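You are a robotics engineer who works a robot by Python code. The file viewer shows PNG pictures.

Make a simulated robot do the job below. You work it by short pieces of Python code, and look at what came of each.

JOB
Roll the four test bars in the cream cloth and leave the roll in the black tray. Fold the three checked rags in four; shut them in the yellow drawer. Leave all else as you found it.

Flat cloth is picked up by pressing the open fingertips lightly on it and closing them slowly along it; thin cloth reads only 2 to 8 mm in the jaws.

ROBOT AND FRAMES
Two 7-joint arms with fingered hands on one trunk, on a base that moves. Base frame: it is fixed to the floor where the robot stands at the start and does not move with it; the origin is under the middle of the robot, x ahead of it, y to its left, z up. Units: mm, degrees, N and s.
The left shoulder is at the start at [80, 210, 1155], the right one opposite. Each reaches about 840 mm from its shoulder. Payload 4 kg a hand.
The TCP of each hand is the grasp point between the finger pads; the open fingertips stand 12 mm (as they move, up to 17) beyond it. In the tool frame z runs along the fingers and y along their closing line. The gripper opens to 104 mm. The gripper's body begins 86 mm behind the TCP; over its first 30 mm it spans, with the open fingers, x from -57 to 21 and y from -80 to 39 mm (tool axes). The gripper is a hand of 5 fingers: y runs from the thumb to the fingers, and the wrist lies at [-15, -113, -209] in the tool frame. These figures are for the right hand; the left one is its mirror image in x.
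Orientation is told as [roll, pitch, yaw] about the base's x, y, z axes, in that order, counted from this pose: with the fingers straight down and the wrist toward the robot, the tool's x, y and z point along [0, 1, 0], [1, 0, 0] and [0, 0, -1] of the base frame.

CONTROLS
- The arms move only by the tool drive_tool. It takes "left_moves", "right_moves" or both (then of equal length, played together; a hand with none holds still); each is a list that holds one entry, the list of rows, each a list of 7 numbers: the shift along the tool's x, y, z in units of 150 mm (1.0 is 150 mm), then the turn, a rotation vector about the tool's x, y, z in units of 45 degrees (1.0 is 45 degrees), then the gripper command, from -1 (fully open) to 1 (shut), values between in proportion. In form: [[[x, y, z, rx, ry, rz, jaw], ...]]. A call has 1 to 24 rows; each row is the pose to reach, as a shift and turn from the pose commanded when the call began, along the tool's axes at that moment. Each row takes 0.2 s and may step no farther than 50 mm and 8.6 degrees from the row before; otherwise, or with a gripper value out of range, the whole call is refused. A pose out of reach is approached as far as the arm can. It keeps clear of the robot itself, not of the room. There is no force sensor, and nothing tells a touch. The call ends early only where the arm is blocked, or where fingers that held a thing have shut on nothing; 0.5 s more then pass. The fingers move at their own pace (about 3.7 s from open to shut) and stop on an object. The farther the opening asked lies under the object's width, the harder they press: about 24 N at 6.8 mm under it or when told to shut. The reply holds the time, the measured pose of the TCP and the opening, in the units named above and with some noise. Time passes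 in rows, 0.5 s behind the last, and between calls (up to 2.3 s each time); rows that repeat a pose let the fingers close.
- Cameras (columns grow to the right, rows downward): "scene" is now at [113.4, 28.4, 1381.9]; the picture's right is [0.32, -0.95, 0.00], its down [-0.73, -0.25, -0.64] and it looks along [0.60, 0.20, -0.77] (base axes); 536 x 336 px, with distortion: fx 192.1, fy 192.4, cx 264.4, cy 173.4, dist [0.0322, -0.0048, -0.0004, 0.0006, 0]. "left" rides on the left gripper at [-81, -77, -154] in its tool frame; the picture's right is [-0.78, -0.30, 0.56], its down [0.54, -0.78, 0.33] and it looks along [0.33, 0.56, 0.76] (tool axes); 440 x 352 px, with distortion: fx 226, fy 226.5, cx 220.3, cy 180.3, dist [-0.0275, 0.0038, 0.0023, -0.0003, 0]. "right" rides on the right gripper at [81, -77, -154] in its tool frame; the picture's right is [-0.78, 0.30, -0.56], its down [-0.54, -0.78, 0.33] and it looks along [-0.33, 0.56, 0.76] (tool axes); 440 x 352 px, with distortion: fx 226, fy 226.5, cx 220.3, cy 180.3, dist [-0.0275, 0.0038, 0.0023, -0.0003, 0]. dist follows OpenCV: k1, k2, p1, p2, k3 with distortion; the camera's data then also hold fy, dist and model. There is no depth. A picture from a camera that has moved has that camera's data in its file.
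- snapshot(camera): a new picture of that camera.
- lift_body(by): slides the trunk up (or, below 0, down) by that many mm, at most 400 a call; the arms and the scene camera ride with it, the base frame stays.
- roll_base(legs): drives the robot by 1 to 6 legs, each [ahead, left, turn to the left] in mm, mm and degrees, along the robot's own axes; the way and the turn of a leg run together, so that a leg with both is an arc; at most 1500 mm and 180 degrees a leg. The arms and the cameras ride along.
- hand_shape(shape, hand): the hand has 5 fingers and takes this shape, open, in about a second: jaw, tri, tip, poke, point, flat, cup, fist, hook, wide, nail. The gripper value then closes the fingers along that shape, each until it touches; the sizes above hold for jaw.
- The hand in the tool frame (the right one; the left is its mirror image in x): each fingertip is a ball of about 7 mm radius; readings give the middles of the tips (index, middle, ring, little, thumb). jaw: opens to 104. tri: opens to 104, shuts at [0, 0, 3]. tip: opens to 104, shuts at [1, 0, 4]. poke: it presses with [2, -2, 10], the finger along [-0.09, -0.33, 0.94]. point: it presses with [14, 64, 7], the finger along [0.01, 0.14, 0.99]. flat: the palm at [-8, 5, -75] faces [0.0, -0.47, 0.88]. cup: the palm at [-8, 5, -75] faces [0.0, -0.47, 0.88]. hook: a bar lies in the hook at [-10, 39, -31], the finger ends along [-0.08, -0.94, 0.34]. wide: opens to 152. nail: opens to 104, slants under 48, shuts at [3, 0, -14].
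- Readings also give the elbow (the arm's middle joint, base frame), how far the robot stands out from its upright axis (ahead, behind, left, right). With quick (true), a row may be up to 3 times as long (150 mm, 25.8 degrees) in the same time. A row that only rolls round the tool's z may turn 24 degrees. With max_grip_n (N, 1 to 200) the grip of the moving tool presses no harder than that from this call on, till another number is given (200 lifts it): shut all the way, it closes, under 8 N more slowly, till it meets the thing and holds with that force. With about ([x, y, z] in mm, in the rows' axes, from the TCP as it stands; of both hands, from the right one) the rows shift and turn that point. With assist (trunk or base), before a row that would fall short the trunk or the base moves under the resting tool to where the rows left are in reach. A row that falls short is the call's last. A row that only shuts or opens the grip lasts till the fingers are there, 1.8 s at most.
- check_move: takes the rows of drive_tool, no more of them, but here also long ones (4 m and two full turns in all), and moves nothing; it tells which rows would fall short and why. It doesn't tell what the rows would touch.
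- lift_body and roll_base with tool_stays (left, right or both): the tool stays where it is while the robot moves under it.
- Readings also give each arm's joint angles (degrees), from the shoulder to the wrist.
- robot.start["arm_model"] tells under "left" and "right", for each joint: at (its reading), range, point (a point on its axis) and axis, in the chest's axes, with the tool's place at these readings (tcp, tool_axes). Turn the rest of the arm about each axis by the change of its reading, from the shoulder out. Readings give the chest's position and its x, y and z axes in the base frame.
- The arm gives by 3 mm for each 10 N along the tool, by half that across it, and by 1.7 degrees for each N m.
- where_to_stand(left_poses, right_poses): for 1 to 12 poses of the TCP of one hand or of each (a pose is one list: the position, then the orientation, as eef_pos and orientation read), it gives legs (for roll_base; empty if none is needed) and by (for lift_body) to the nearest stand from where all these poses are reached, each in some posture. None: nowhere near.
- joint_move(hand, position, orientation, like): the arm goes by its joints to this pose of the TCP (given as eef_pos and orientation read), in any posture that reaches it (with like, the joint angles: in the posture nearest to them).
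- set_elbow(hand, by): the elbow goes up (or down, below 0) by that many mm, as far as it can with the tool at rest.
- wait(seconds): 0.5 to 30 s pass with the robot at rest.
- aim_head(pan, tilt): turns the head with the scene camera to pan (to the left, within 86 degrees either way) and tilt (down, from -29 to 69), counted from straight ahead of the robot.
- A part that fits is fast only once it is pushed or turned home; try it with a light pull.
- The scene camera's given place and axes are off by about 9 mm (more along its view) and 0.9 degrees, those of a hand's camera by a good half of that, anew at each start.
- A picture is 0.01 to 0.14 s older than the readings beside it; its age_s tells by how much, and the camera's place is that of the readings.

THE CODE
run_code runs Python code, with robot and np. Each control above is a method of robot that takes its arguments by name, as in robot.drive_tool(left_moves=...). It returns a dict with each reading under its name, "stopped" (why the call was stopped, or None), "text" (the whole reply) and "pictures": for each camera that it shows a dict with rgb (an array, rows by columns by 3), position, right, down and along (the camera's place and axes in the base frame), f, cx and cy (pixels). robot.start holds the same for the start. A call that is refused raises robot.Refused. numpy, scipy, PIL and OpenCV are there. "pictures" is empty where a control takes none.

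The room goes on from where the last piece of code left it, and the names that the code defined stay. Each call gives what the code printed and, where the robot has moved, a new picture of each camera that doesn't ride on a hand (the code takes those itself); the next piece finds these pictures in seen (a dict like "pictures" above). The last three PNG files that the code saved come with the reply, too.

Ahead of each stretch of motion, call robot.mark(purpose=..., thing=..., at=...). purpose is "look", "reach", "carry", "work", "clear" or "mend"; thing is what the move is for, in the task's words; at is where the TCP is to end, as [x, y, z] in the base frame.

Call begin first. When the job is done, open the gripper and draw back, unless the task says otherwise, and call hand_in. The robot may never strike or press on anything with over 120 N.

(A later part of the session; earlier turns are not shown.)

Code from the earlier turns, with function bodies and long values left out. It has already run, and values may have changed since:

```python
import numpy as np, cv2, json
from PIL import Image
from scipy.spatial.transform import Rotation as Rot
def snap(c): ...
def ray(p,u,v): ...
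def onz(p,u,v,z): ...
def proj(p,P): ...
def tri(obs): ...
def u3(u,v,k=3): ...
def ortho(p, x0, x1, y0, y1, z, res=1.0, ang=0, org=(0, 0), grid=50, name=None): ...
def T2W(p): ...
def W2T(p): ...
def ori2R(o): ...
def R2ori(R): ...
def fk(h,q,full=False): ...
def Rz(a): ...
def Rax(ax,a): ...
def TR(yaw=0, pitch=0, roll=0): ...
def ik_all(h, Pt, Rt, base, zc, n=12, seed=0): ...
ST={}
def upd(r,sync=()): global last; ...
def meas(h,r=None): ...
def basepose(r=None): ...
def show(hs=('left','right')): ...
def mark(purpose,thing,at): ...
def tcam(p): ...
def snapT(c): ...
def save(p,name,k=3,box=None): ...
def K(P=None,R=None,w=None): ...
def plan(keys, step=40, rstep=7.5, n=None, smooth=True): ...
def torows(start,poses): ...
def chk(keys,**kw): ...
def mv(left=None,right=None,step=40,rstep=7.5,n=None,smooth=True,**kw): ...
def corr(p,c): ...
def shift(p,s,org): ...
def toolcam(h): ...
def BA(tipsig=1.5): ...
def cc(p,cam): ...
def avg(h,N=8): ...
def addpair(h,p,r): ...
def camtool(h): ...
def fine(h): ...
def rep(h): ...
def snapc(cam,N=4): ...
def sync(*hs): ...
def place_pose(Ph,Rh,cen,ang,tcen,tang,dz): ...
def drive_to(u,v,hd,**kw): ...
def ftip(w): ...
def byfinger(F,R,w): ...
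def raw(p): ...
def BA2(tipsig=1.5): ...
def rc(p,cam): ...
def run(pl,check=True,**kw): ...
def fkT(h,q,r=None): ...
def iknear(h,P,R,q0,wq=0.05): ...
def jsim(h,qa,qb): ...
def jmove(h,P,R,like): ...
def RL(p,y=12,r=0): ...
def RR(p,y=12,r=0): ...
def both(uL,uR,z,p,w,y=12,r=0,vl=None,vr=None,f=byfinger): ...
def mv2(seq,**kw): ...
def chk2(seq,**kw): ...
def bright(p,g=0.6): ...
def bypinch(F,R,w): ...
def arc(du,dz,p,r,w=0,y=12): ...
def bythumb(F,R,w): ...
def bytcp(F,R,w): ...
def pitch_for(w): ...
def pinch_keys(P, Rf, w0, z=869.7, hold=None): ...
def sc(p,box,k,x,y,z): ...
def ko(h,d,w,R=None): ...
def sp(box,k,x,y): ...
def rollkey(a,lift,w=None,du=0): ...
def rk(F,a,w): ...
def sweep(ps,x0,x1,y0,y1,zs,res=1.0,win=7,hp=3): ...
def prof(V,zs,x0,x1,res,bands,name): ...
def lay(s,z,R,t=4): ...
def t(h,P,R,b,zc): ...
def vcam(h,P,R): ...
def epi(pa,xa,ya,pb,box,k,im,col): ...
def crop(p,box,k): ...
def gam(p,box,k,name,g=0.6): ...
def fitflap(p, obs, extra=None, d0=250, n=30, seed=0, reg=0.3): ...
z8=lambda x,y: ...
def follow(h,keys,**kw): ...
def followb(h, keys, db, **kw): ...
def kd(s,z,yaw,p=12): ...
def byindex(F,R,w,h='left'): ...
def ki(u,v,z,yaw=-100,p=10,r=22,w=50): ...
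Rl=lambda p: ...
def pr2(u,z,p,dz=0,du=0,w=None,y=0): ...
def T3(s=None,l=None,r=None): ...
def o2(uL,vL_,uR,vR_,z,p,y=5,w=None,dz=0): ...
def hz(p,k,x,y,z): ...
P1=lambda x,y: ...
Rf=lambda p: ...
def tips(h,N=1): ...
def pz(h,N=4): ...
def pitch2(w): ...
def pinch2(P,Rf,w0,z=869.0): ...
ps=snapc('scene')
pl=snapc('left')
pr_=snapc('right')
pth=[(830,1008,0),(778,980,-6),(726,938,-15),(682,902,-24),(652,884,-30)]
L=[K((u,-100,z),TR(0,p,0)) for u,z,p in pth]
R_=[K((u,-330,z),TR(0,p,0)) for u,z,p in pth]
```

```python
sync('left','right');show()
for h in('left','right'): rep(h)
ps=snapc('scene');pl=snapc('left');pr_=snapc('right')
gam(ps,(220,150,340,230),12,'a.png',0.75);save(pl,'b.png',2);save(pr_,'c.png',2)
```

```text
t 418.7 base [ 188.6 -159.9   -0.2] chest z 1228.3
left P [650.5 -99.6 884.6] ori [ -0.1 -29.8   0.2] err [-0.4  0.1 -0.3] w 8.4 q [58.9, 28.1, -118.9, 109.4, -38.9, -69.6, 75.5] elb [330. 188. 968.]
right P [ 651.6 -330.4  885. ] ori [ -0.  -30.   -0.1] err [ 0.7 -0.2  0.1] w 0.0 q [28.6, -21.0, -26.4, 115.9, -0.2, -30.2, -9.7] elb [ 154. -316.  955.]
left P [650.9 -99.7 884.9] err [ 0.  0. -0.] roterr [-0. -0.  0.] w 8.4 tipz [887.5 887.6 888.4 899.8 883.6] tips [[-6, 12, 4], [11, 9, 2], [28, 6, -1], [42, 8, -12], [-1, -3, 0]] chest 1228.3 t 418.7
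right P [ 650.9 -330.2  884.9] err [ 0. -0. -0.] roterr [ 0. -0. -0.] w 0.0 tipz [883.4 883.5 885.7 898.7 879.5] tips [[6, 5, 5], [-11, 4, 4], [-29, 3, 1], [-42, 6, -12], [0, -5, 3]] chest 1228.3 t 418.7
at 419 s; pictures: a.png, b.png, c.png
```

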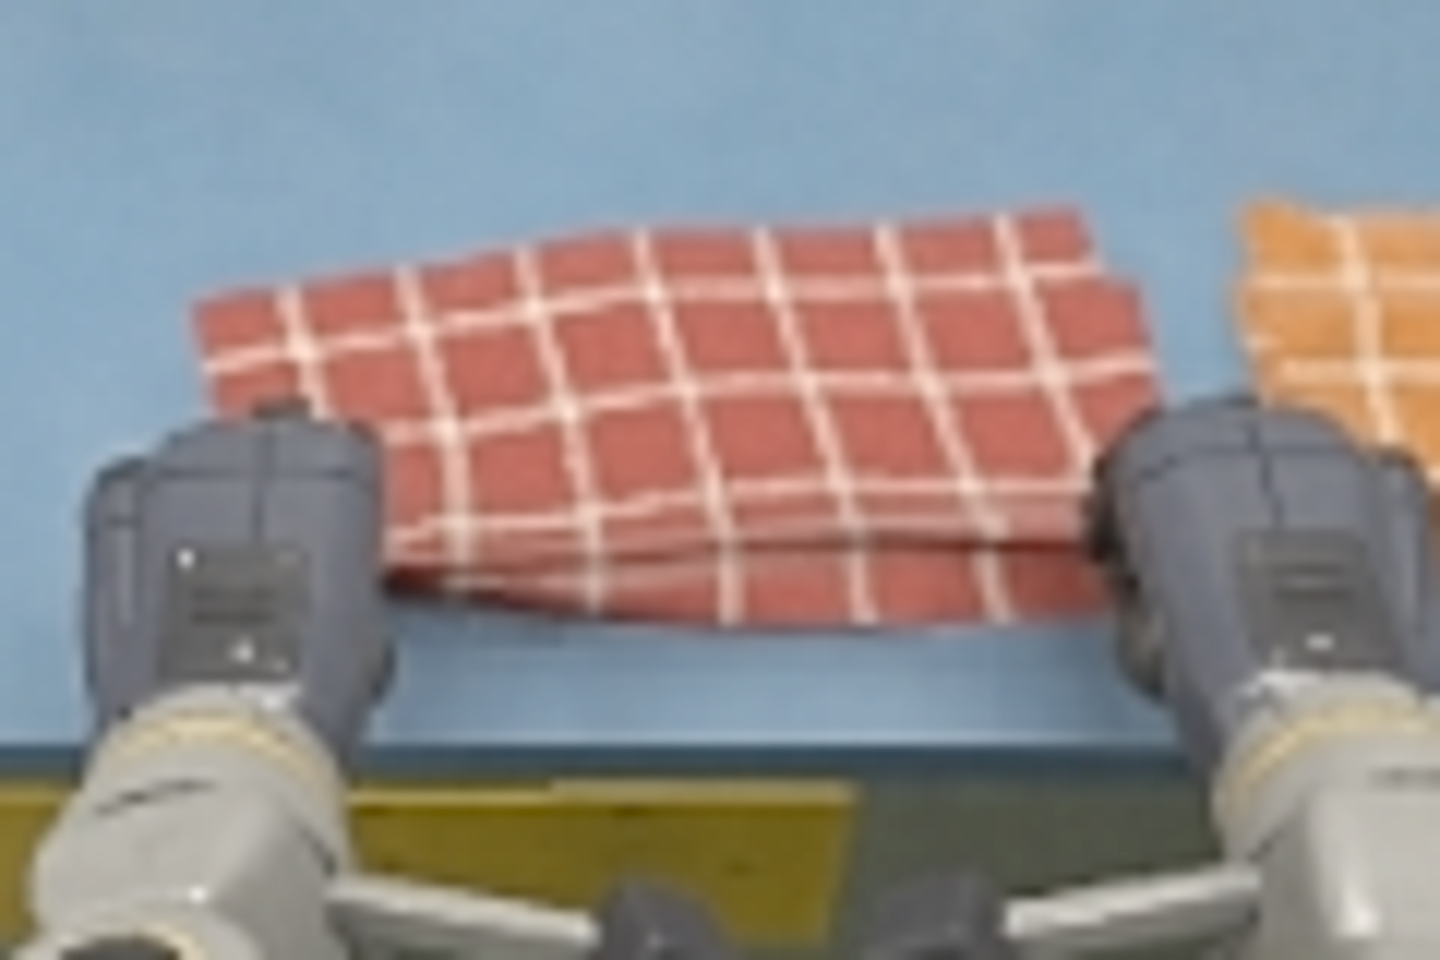

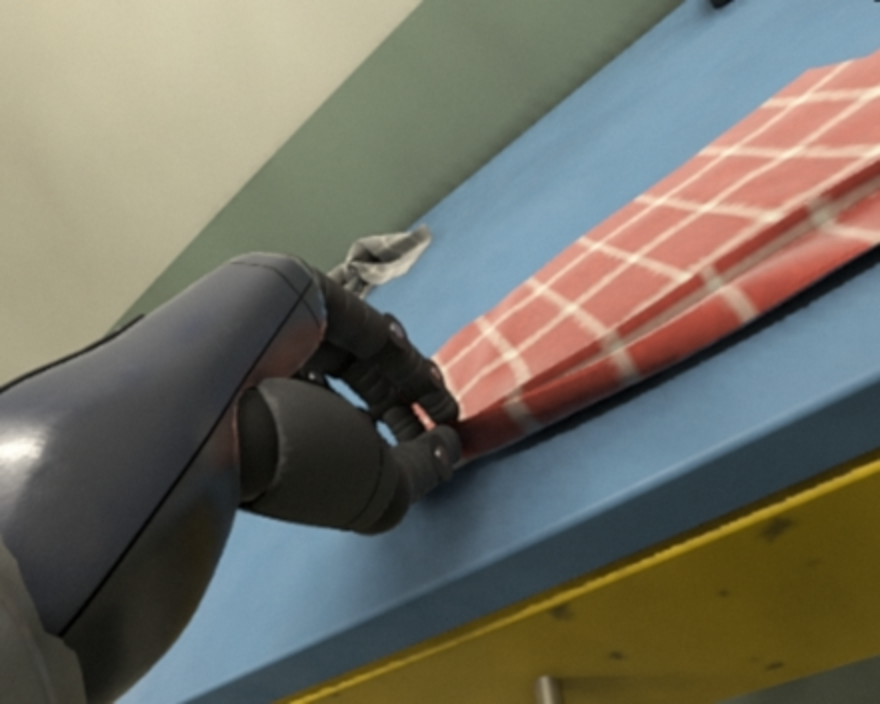

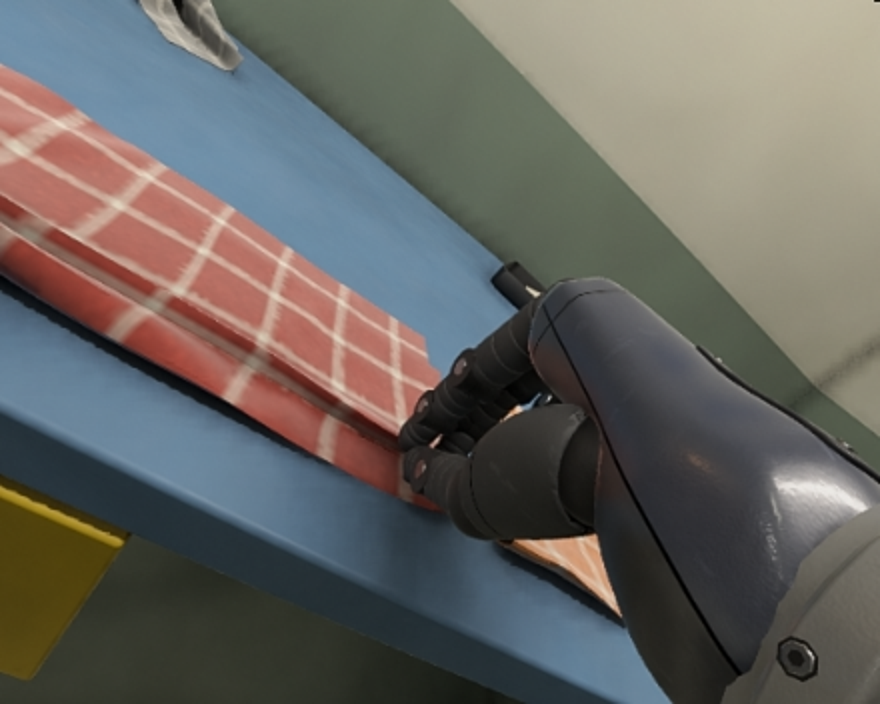

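```python
mark('clear','red checked rag',[780,-330,990])
mv(left=[K((650,-100,885),TR(0,-26,0),32)],right=[K((650,-330,887),TR(0,-27,0),22)],smooth=False)
db=np.array([190,170,0.])
L=[K((646,-100,914),TR(0,-20,0),44),K((720,-95,970),TR(0,-10,0),50),K(np.array([1010,75,1000])-db,TR(0,-6,0),50)]
R_=[K((646,-330,914),TR(0,-20,0),44),K((720,-335,970),TR(0,-10,0),50),K(np.array([1010,-175,1000])-db,TR(0,-6,0),50)]
print(followb('left',L,(0,0)));print(followb('right',R_,(0,0)))
mv(left=L,right=R_,step=[14,35,35])
ps=snapc('scene');gam(ps,(220,150,340,230),12,'a.png',0.75);ps_red=ps
mark('reach','grey checked rag',[1010,75,1000])
drive_to(378,10,0)
show()
ps=snapc('scene');pl=snapc('left');pr_=snapc('right')
save(pl,'b.png',3);save(pr_,'c.png',3)
```

```text
([16, 62, -59, 79, 23, -80, 45], 'err', np.float64(0.1), 'margin', 28, 'elb', [514.0, 138.0, 1080.0], 'wrist', [685.0, -80.0, 1196.0])
([16, 47, -27, 84, 12, -83, 14], 'err', np.float64(0.1), 'margin', 25, 'elb', [462.0, -436.0, 1010.0], 'wrist', [685.0, -360.0, 1196.0])
leg [189.1 170.3   0.2]
t 424.2 base [382.4  12.7   0. ] chest z 1228.3
left P [1013.7   78.4 1000. ] ori [-0.1 -5.9  0.3] err [-0.6 -0.  -0.3] w 49.1 q [14.0, 59.4, -54.4, 79.7, 19.7, -82.2, 42.5] elb [ 701.  300. 1066.]
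right P [1016.2 -171.4 1000.6] ori [ 0.1 -6.   0.5] err [ 0.6 -0.   0.3] w 48.0 q [19.1, 47.7, -31.0, 84.6, 14.5, -83.2, 15.8] elb [ 658. -276. 1014.]
at 424 s; pictures: scene, a.png, b.png, c.png
```

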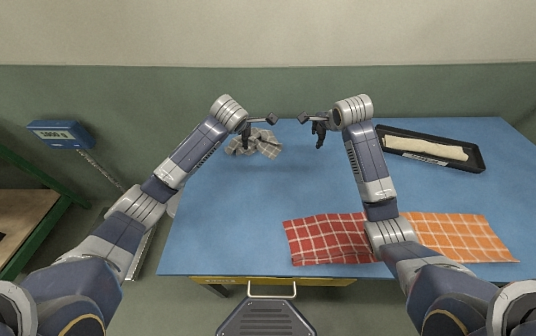

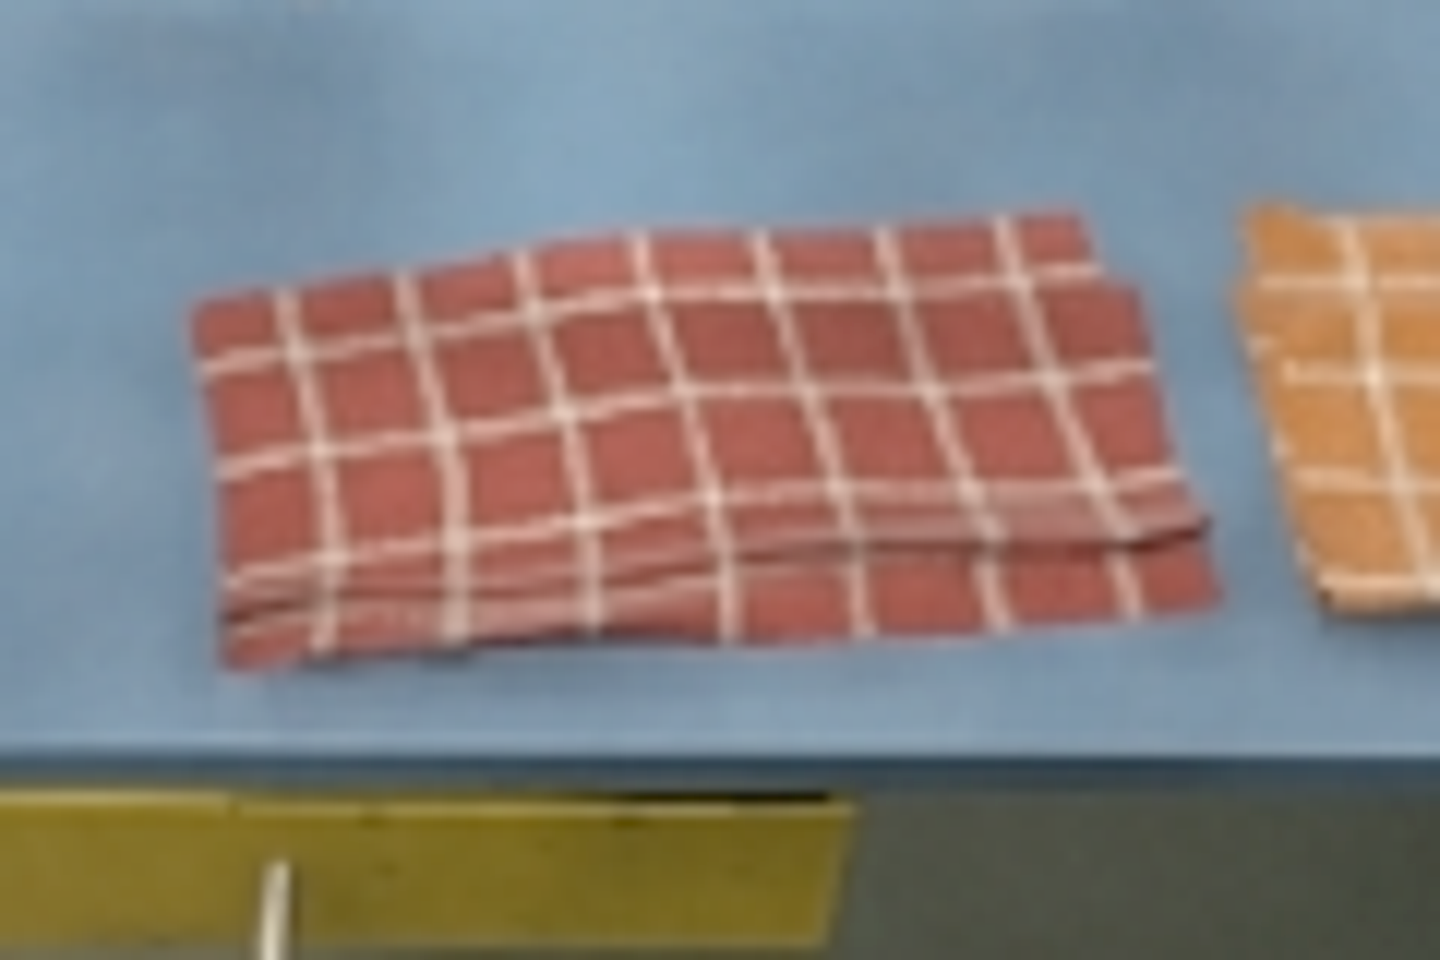

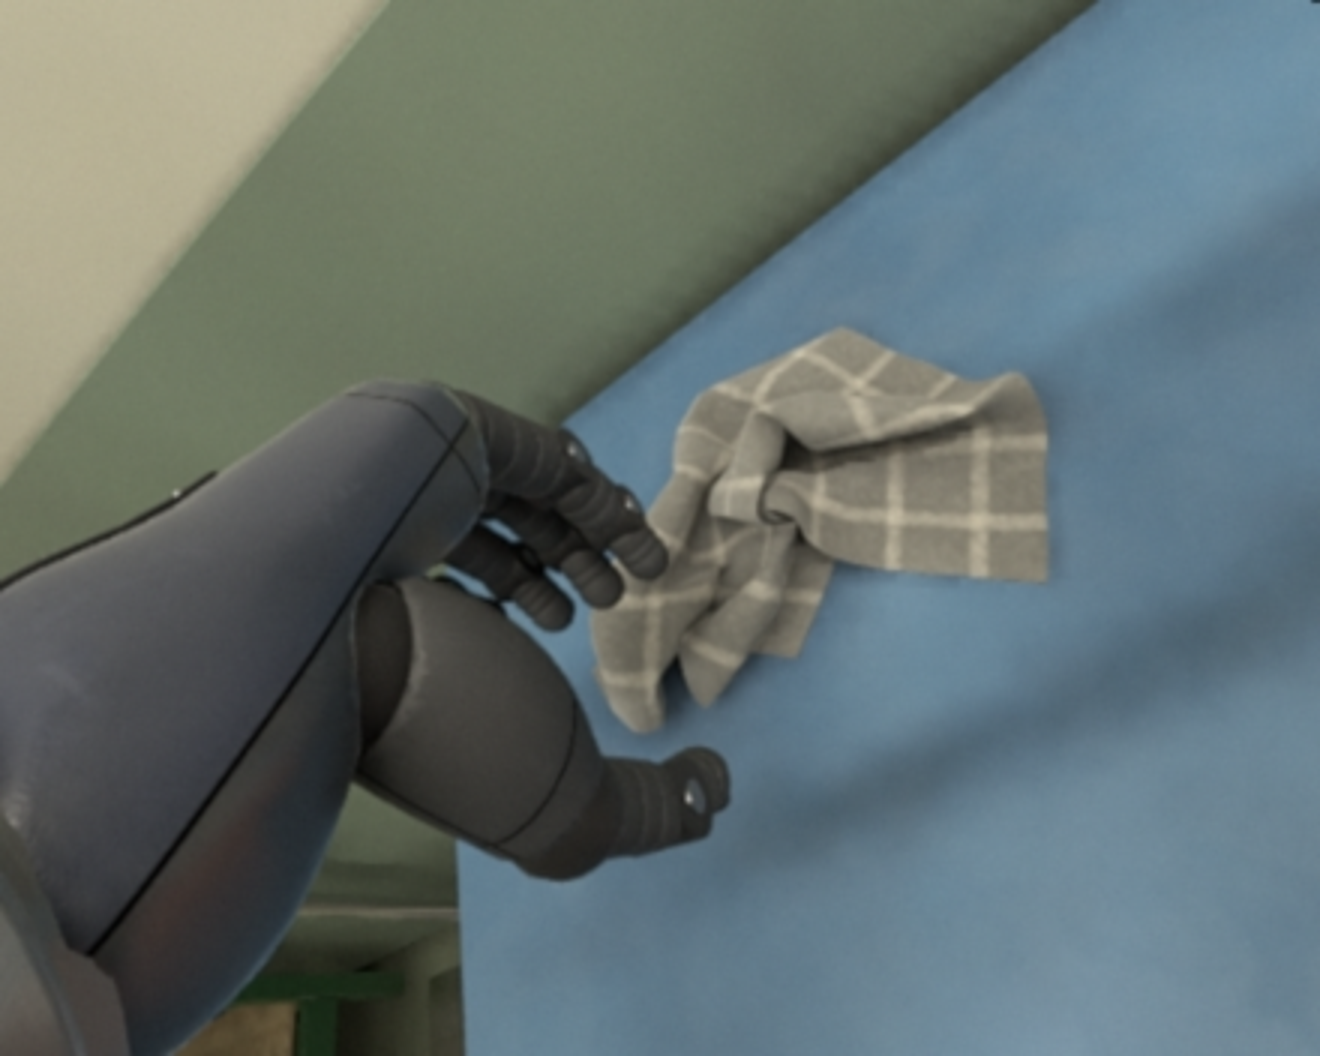

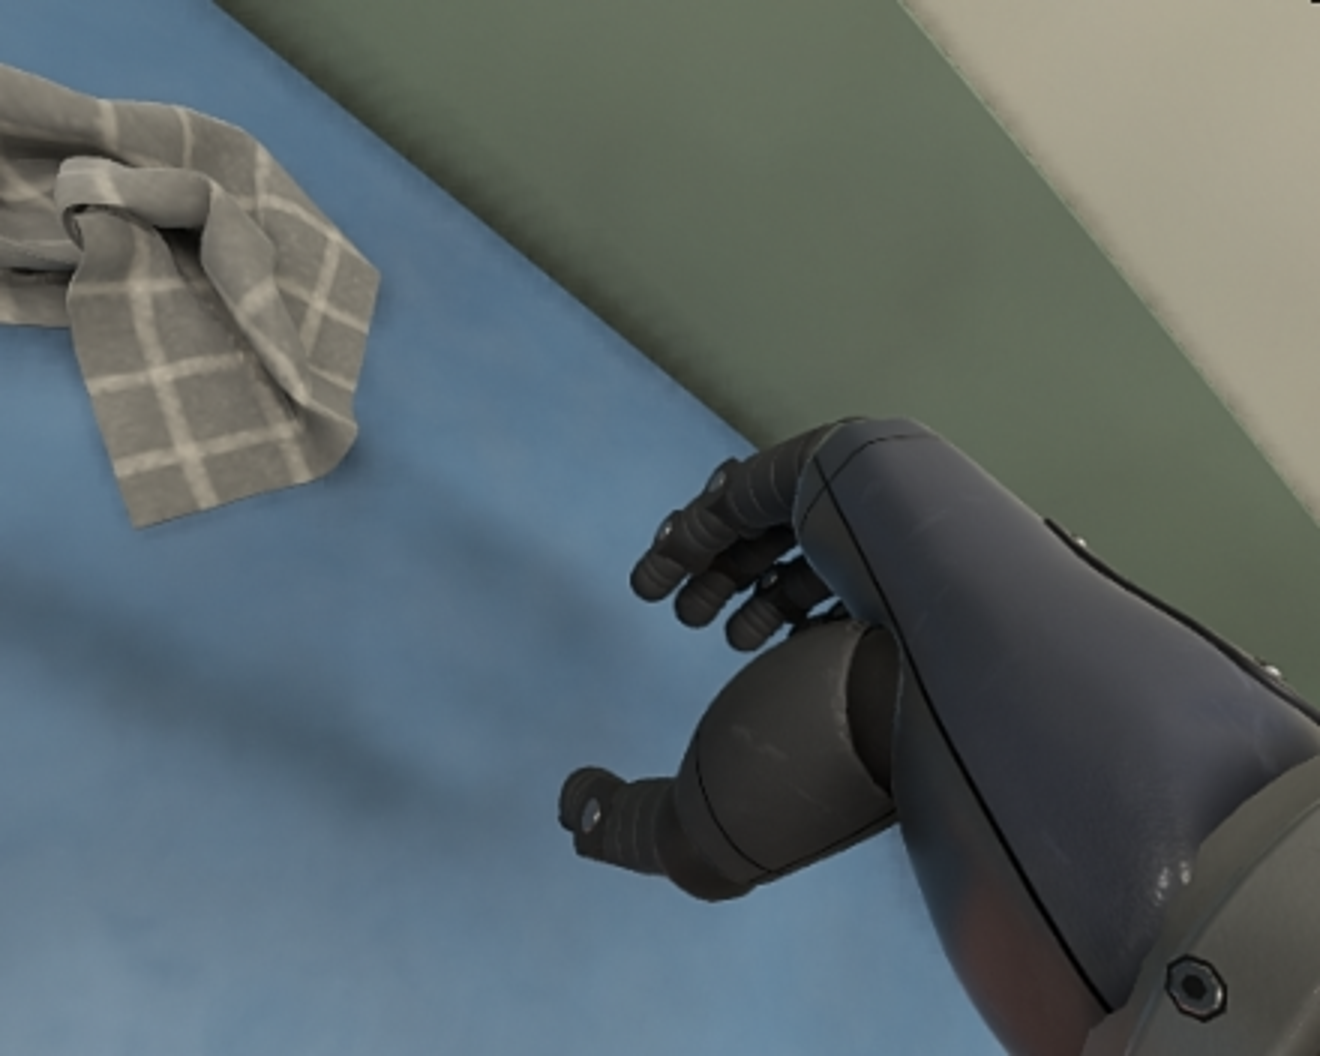

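```python
def enh(im,g=1.0,lo=40,hi=200):
    return (255*np.clip((im.astype(float)-lo)/(hi-lo),0,1)**g).astype(np.uint8)
a=ortho(pl,1000,1320,-110,230,864,0.3,grid=50);Image.fromarray(enh(a)).save('a.png')
a=ortho(pr_,1000,1320,-110,230,864,0.3,grid=50);Image.fromarray(enh(a)).save('b.png')
a=ortho(ps,1000,1320,-110,230,864,0.3,grid=50);Image.fromarray(enh(a)).save('c.png')
pl_g,pr_g,ps_g=pl,pr_,ps
```

```text
at 424 s; pictures: a.png, b.png, c.png
```

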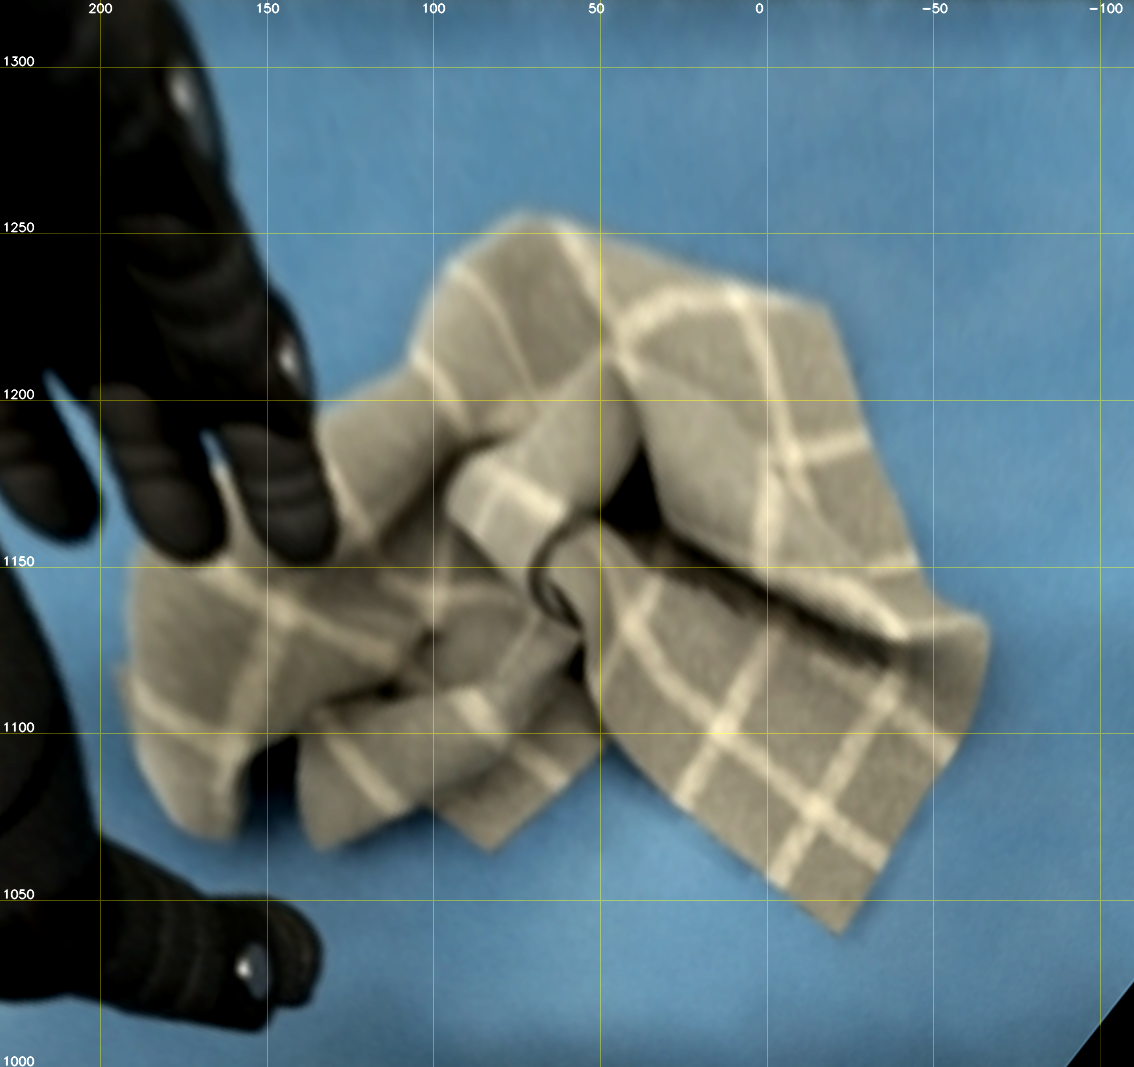

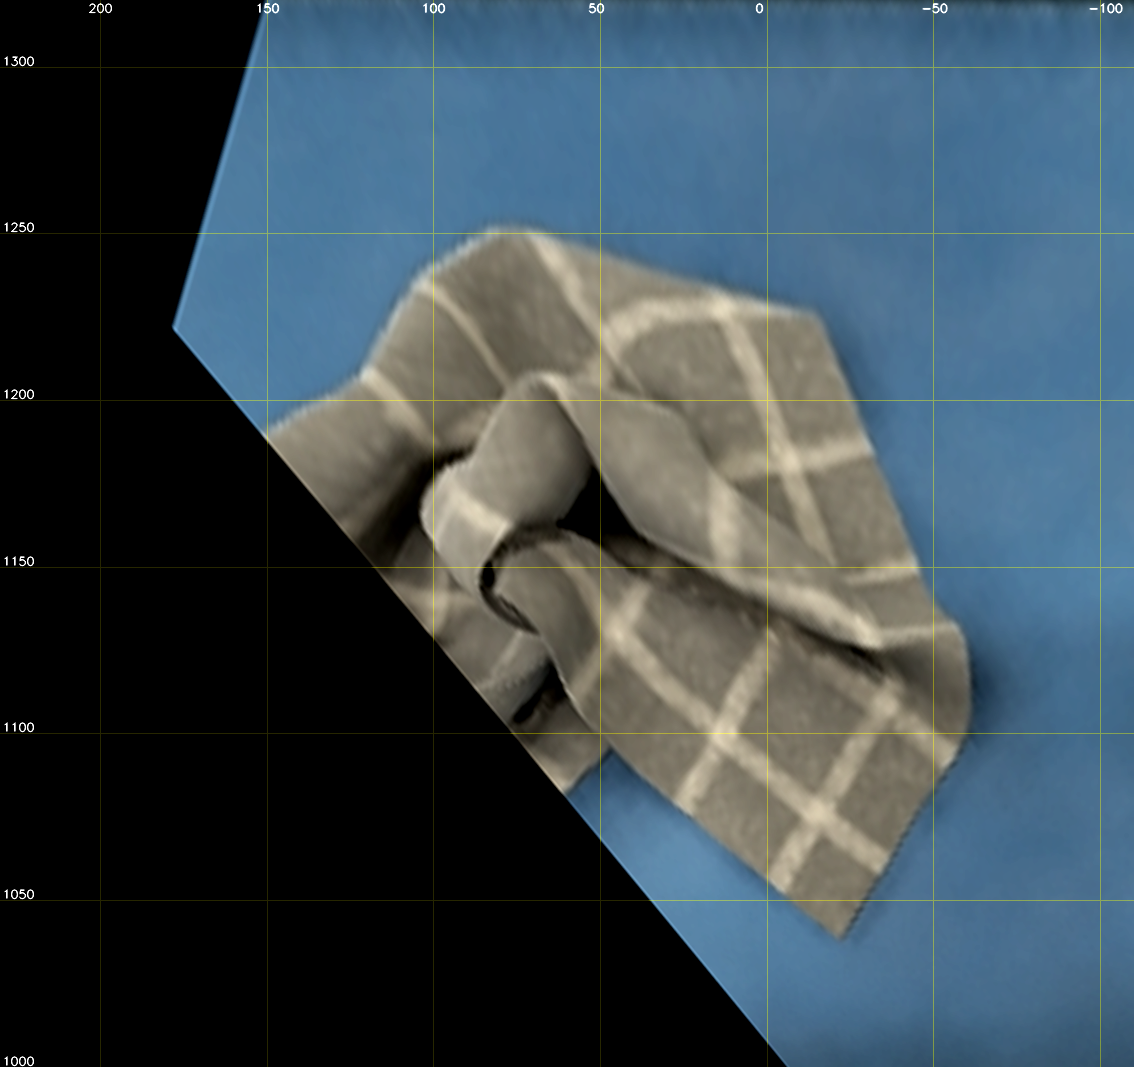

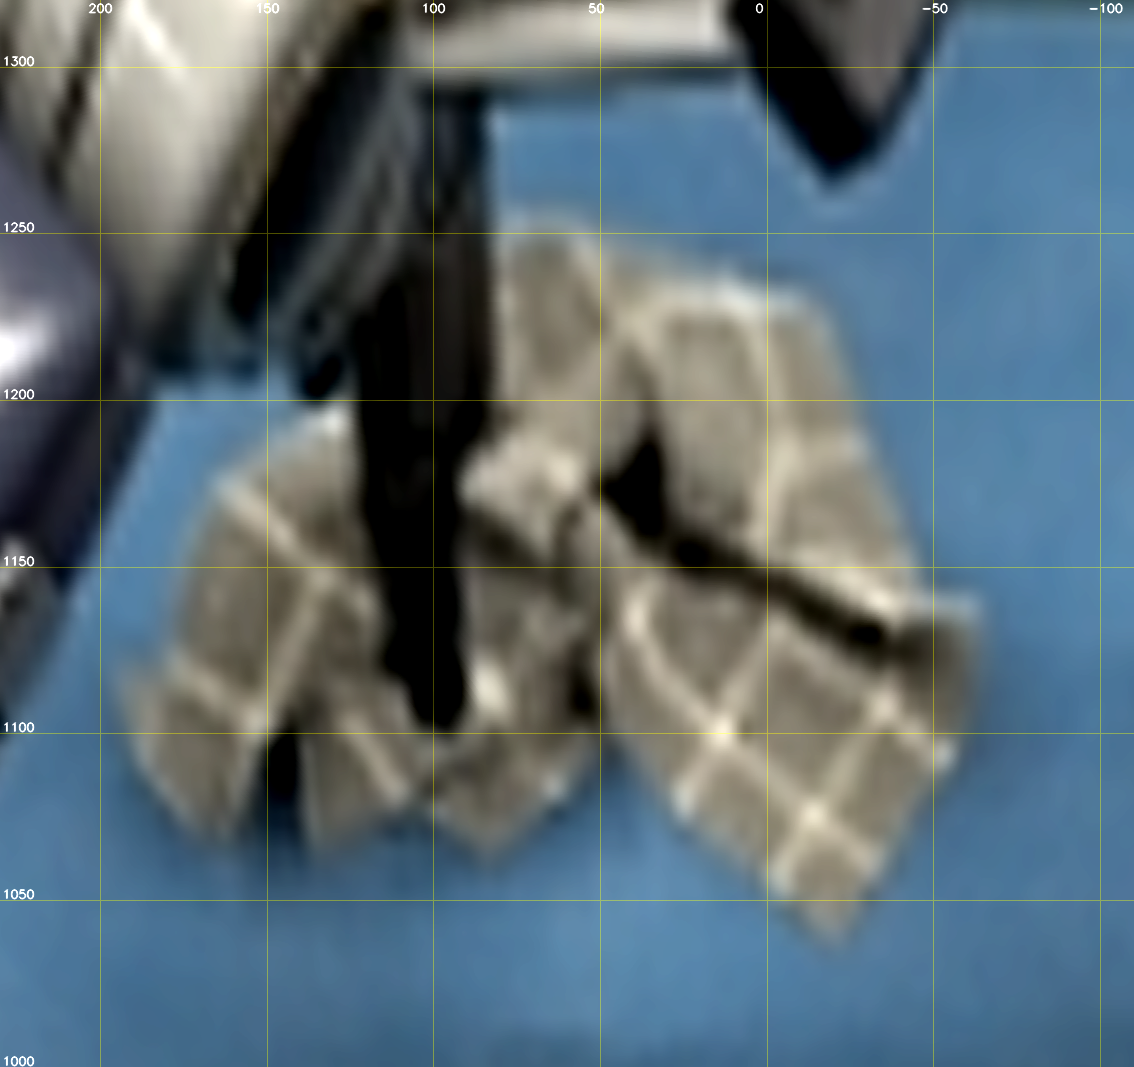

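```python
RP=lambda p:TR(-35,p,0)
PP=(1081,-18)
R_=[K((1060,-70,960),TR(-20,-3,0),46),K((*PP,890),RP(-1),46),K((*PP,869),RP(-1),46)]
L=[K((1005,200,1000),TR(5,-6,0),46),K((1000,290,990),TR(10,-6,0),46),K()]
print(followb('right',R_,(0,0)));print(followb('right',R_,(25,-30)));print(followb('left',L,(0,0)))
print(chk({'right':R_,'left':L}))
print(followb('left',[K((1090,95,890),TR(42,0,0))],(0,0)))
print(last['how far the robot stands out'] if 'how far the robot stands out' in last else [k for k in last])
```

```text
([-19, 67, -33, 20, -6, -69, 74], 'err', np.float64(0.0), 'margin', 18, 'elb', [721.0, -121.0, 1094.0], 'wrist', [976.0, 37.0, 1076.0])
([-21, 64, -34, 26, -7, -75, 77], 'err', np.float64(0.0), 'margin', 24, 'elb', [737.0, -145.0, 1081.0], 'wrist', [976.0, 37.0, 1076.0])
([41, 52, -51, 87, 24, -79, 27], 'err', np.float64(0.0), 'margin', 33, 'elb', [626.0, 384.0, 1036.0], 'wrist', [865.0, 281.0, 1186.0])
8 rows: every row is in reach
left fingertips at the last pose, as now bent (base frame): [[905.0, 574.0, 989.0], [898.0, 589.0, 989.0], [890.0, 604.0, 993.0], [884.0, 617.0, 1005.0], [846.0, 550.0, 984.0]]
right fingertips at the last pose, as now bent (base frame): [[1073.0, 290.0, 866.0], [1068.0, 274.0, 866.0], [1063.0, 258.0, 870.0], [1060.0, 244.0, 882.0], [1010.0, 304.0, 866.0]]
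{'stopped': None, 'text': 'every row is in reach\nleft fingertips at the last pose, as now bent (base frame): [[905.0, 574.0, 989.0], [898.0, 589.0, 989.0], [890.0, 604.0, 993.0], [884.0, 617.0, 1005.0], [846.0, 550.0, 984.0]]\nright fingertips at the last pose, as now bent (base frame): [[1073.0, 290.0, 866.0], [1068.0, 274.0, 866.0], [1063.0, 258.0, 870.0], [1060.0, 244.0, 882.0], [1010.0, 304.0, 866.0]]', 'every row is in reach': '', 'left fingertips at the last pose, as now bent (base frame)': [[905.0, 574.0, 989.0], [898.0, 589.0, 989.0], [890.0, 604.0, 993.0], [884.0, 617.0, 1005.0], [846.0, 550.0, 984.0]], 'right fingertips at the last pose, as now bent (base frame)': [[1073.0, 290.0, 866.0], [1068.0, 274.0, 866.0], [1063.0, 258.0, 870.0], [1060.0, 244.0, 882.0], [1010.0, 304.0, 866.0]], 'pictures': {}}
([-11, 70, -50, 22, 10, -74, 77], 'err', np.float64(0.1), 'margin', 20, 'elb', [737.0, 184.0, 1113.0], 'wrist', [996.0, 30.0, 1099.0])
['stopped', 'text', 'clock', 'left_eef_pos', 'left_orientation', 'left_grip_width', 'left_shape', 'left_fingertips', 'left_joint angles', 'left_elbow', 'right_eef_pos', 'right_orientation', 'right_grip_width', 'right_shape', 'right_fingertips', 'right_joint angles', 'right_elbow', 'trunk travel left (down, up)', 'robot x, y, heading', 'stands out', 'chest position', 'chest axes', 'head pan, tilt', 'pictures']
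at 424 s; pictures: scene
```

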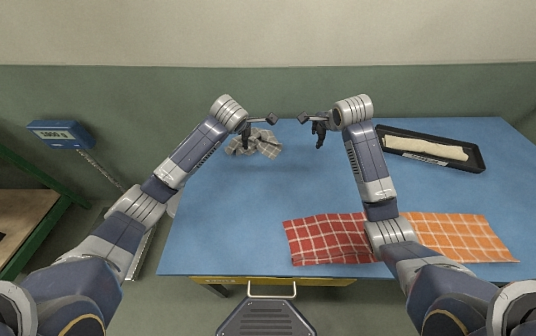

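```python
def defl(h):
    # pitch error about the hand's own x axis (deg; <0: fingers pushed up) and z error
    P,R=fine(h);e=Rot.from_matrix(R@ST[h][1].T).as_rotvec(degrees=True)
    return round(float(e@ST[h][1][:,0]),2),round(float(P[2]-ST[h][0][2]),2)
mark('reach','grey checked rag: near right corner',[1081,-18,869])
w0=46
L=[K((1003,230,1000),TR(6,-6,0),46),K((1000,295,990),TR(10,-6,0),46)]
R_=[K((1052,-85,965),TR(-18,-3,0),46),K((*PP,884),RP(-0.9),46)]
mv(left=L,right=R_,step=[35,28])
f0=defl('right')
pr_=snapc('right');save(pr_,'c.png',3)
print(f0,[hz(pr_,1,0,0,863)]);show()
a=ortho(pr_,1000,1220,-110,130,863,0.25,grid=50);Image.fromarray(enh(a)).save('b.png')
```

```text
(0.06, -0.13) [array([1278.,  125.,  863.])]
t 427.2 base [382.4  12.7   0. ] chest z 1228.6
left P [1000.   294.7  990.1] ori [-0.2 -5.8  9.7] err [-0.  -0.3  0.1] w 46.6 q [41.4, 52.4, -50.8, 87.0, 24.3, -79.3, 26.2] elb [ 622.  386. 1036.]
right P [1082.   -17.6  884.2] ori [ -0.1  -0.8 -35.2] err [1.  0.4 0.2] w 46.0 q [-18.3, 66.6, -31.2, 23.0, -7.5, -72.4, 72.2] elb [ 720. -123. 1094.]
at 427 s; pictures: scene, c.png, b.png
```

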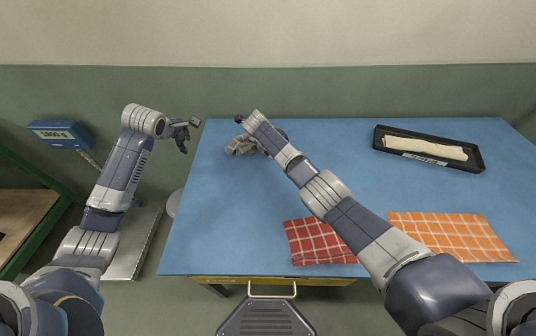

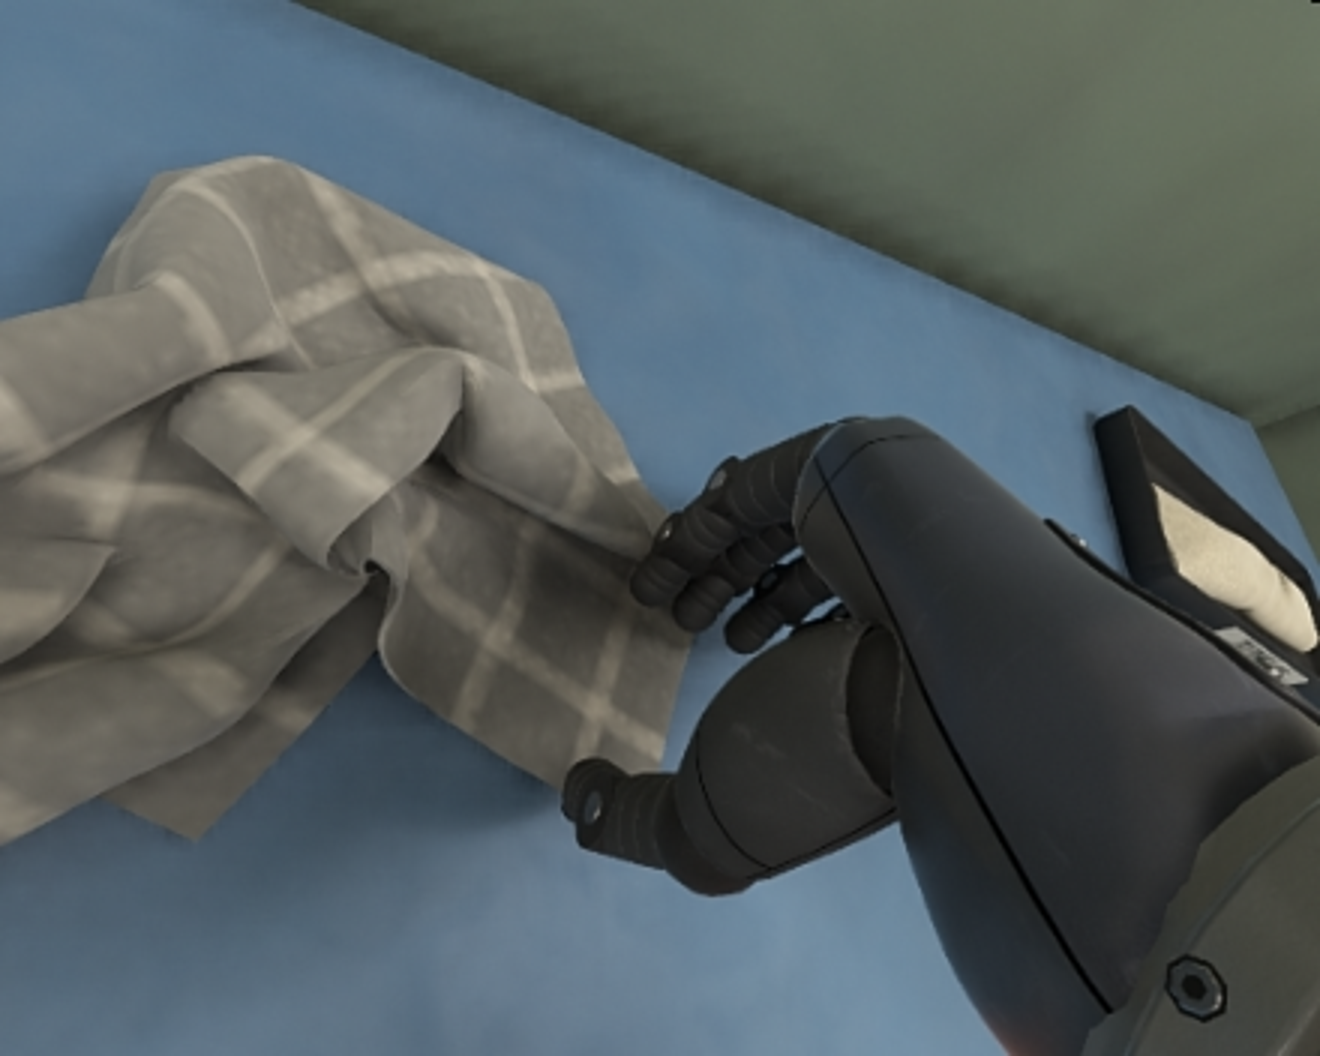

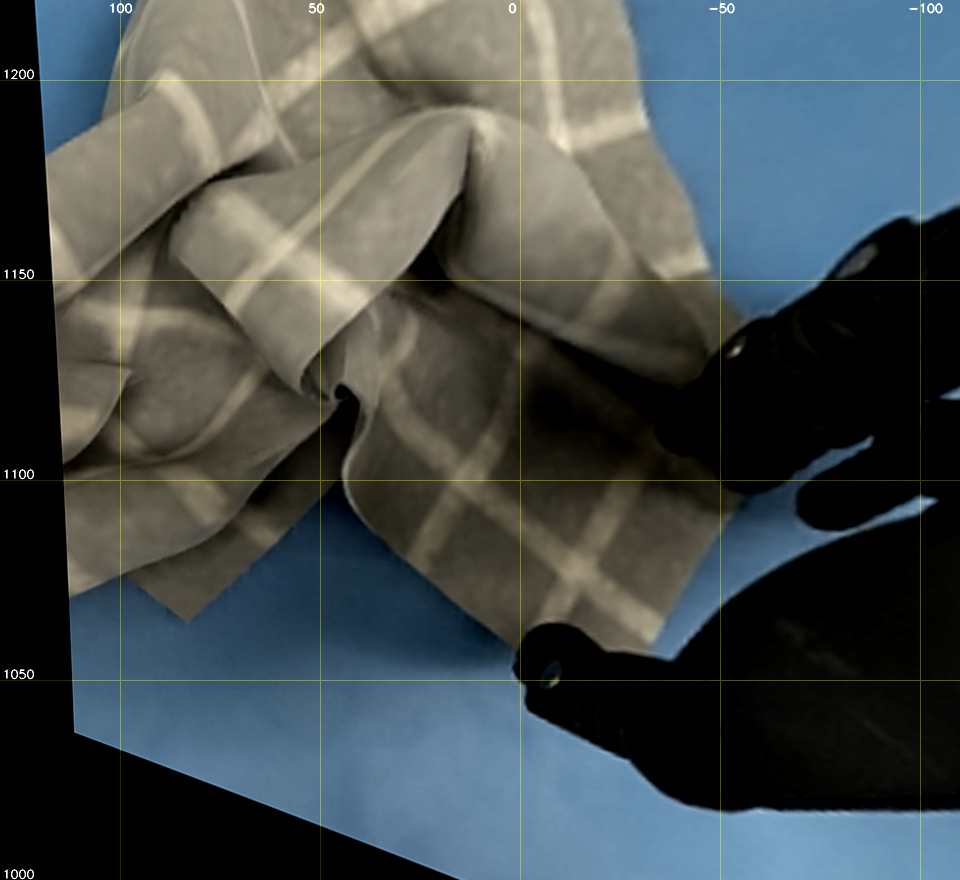

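```python
PP=(1082,-19.5)
mv(right=[K((*PP,868.8),RP(-0.9),46),K()],step=5,smooth=False)
d=defl('right');print(d)
off=float(np.clip(2*(d[0]-f0[0]),-0.8,0.8));print('off',off)
RP2=lambda p:TR(-35,p+off,0)
zc=868.8+(d[1]-3.3 if d[1]<2.5 else 0)
mv(right=pinch2(PP,RP2,46,zc),smooth=False,max_grip_n=12)
rep('right')
pr_=snapc('right');save(pr_,'c.png',3)
```

```text
(0.02, 3.27)
off -0.07999999999999999
right P [1082.9  -18.5  870.6] err [0.9 1.  2.3] roterr [-0.2 -0.1  0.2] w 9.2 tipz [867.8 868.4 871.  883.8 870.9] tips [[5, 11, 4], [-11, 10, 3], [-27, 7, 0], [-43, 9, -12], [0, -4, -1]] chest 1228.6 t 431.3
at 431 s; pictures: scene, c.png
```

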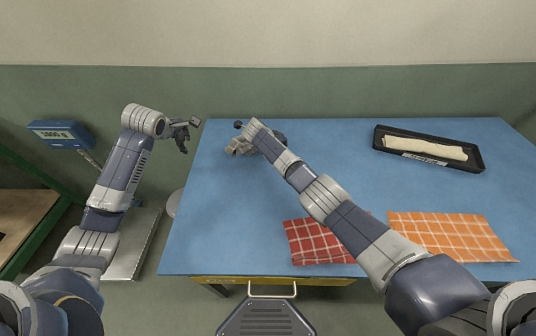

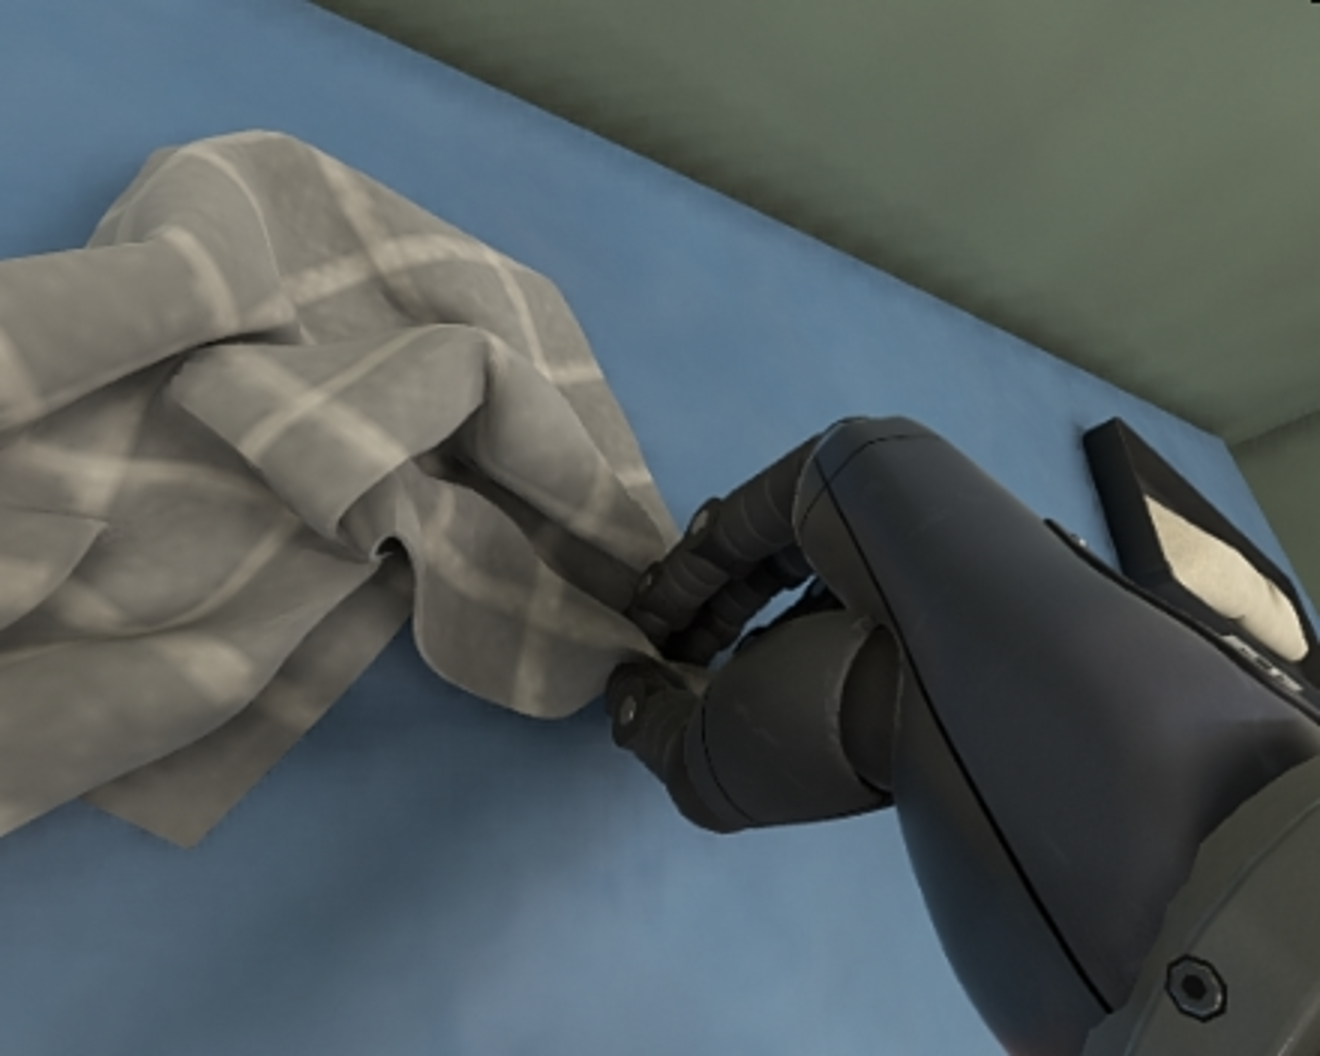

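```python
R_=[K((1079,-24,884),TR(-33,-4,0)),K((1045,-105,892),TR(-18,-2,0)),K((1010,-185,890),TR(-5,0,0))]
L=[K((1000,293,990),TR(10,-6,0),46),K((992,215,980),TR(10,-4,0),46),K((985,120,965),TR(10,-2,0),46)]
print(followb('left',L,(0,0)));print(followb('right',R_,(0,0)))
mark('work','grey checked rag: spread it',[1010,-185,890])
mv(left=L,right=R_,step=[8,22,22])
show()
ps=snapc('scene');pl=snapc('left');pr_=snapc('right')
save(pl,'a.png',3);save(pr_,'b.png',2)
a=ortho(ps,940,1300,-250,230,864,0.4,grid=50);Image.fromarray(enh(a)).save('c.png')
```

```text
([18, 53, -55, 84, 15, -88, 48], 'err', np.float64(0.0), 'margin', 27, 'elb', [678.0, 312.0, 1041.0], 'wrist', [864.0, 114.0, 1170.0])
([19, 40, -33, 75, 9, -73, 19], 'err', np.float64(0.0), 'margin', 28, 'elb', [628.0, -267.0, 987.0], 'wrist', [896.0, -190.0, 1099.0])
t 435.1 base [382.4  12.7   0. ] chest z 1227.7
left P [984.3 118.7 965.1] ori [-0.  -2.2 10. ] err [-0.7 -1.3  0.1] w 46.6 q [18.6, 53.5, -55.7, 84.6, 15.1, -88.3, 48.7] elb [ 677.  313. 1040.]
right P [1010.6 -184.7  890.2] ori [-0.2 -0.1 -5.2] err [0.6 0.3 0.2] w 5.1 q [19.6, 39.5, -33.5, 75.7, 9.1, -73.8, 19.8] elb [ 626. -267.  986.]
at 435 s; pictures: scene, a.png, b.png, c.png
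```

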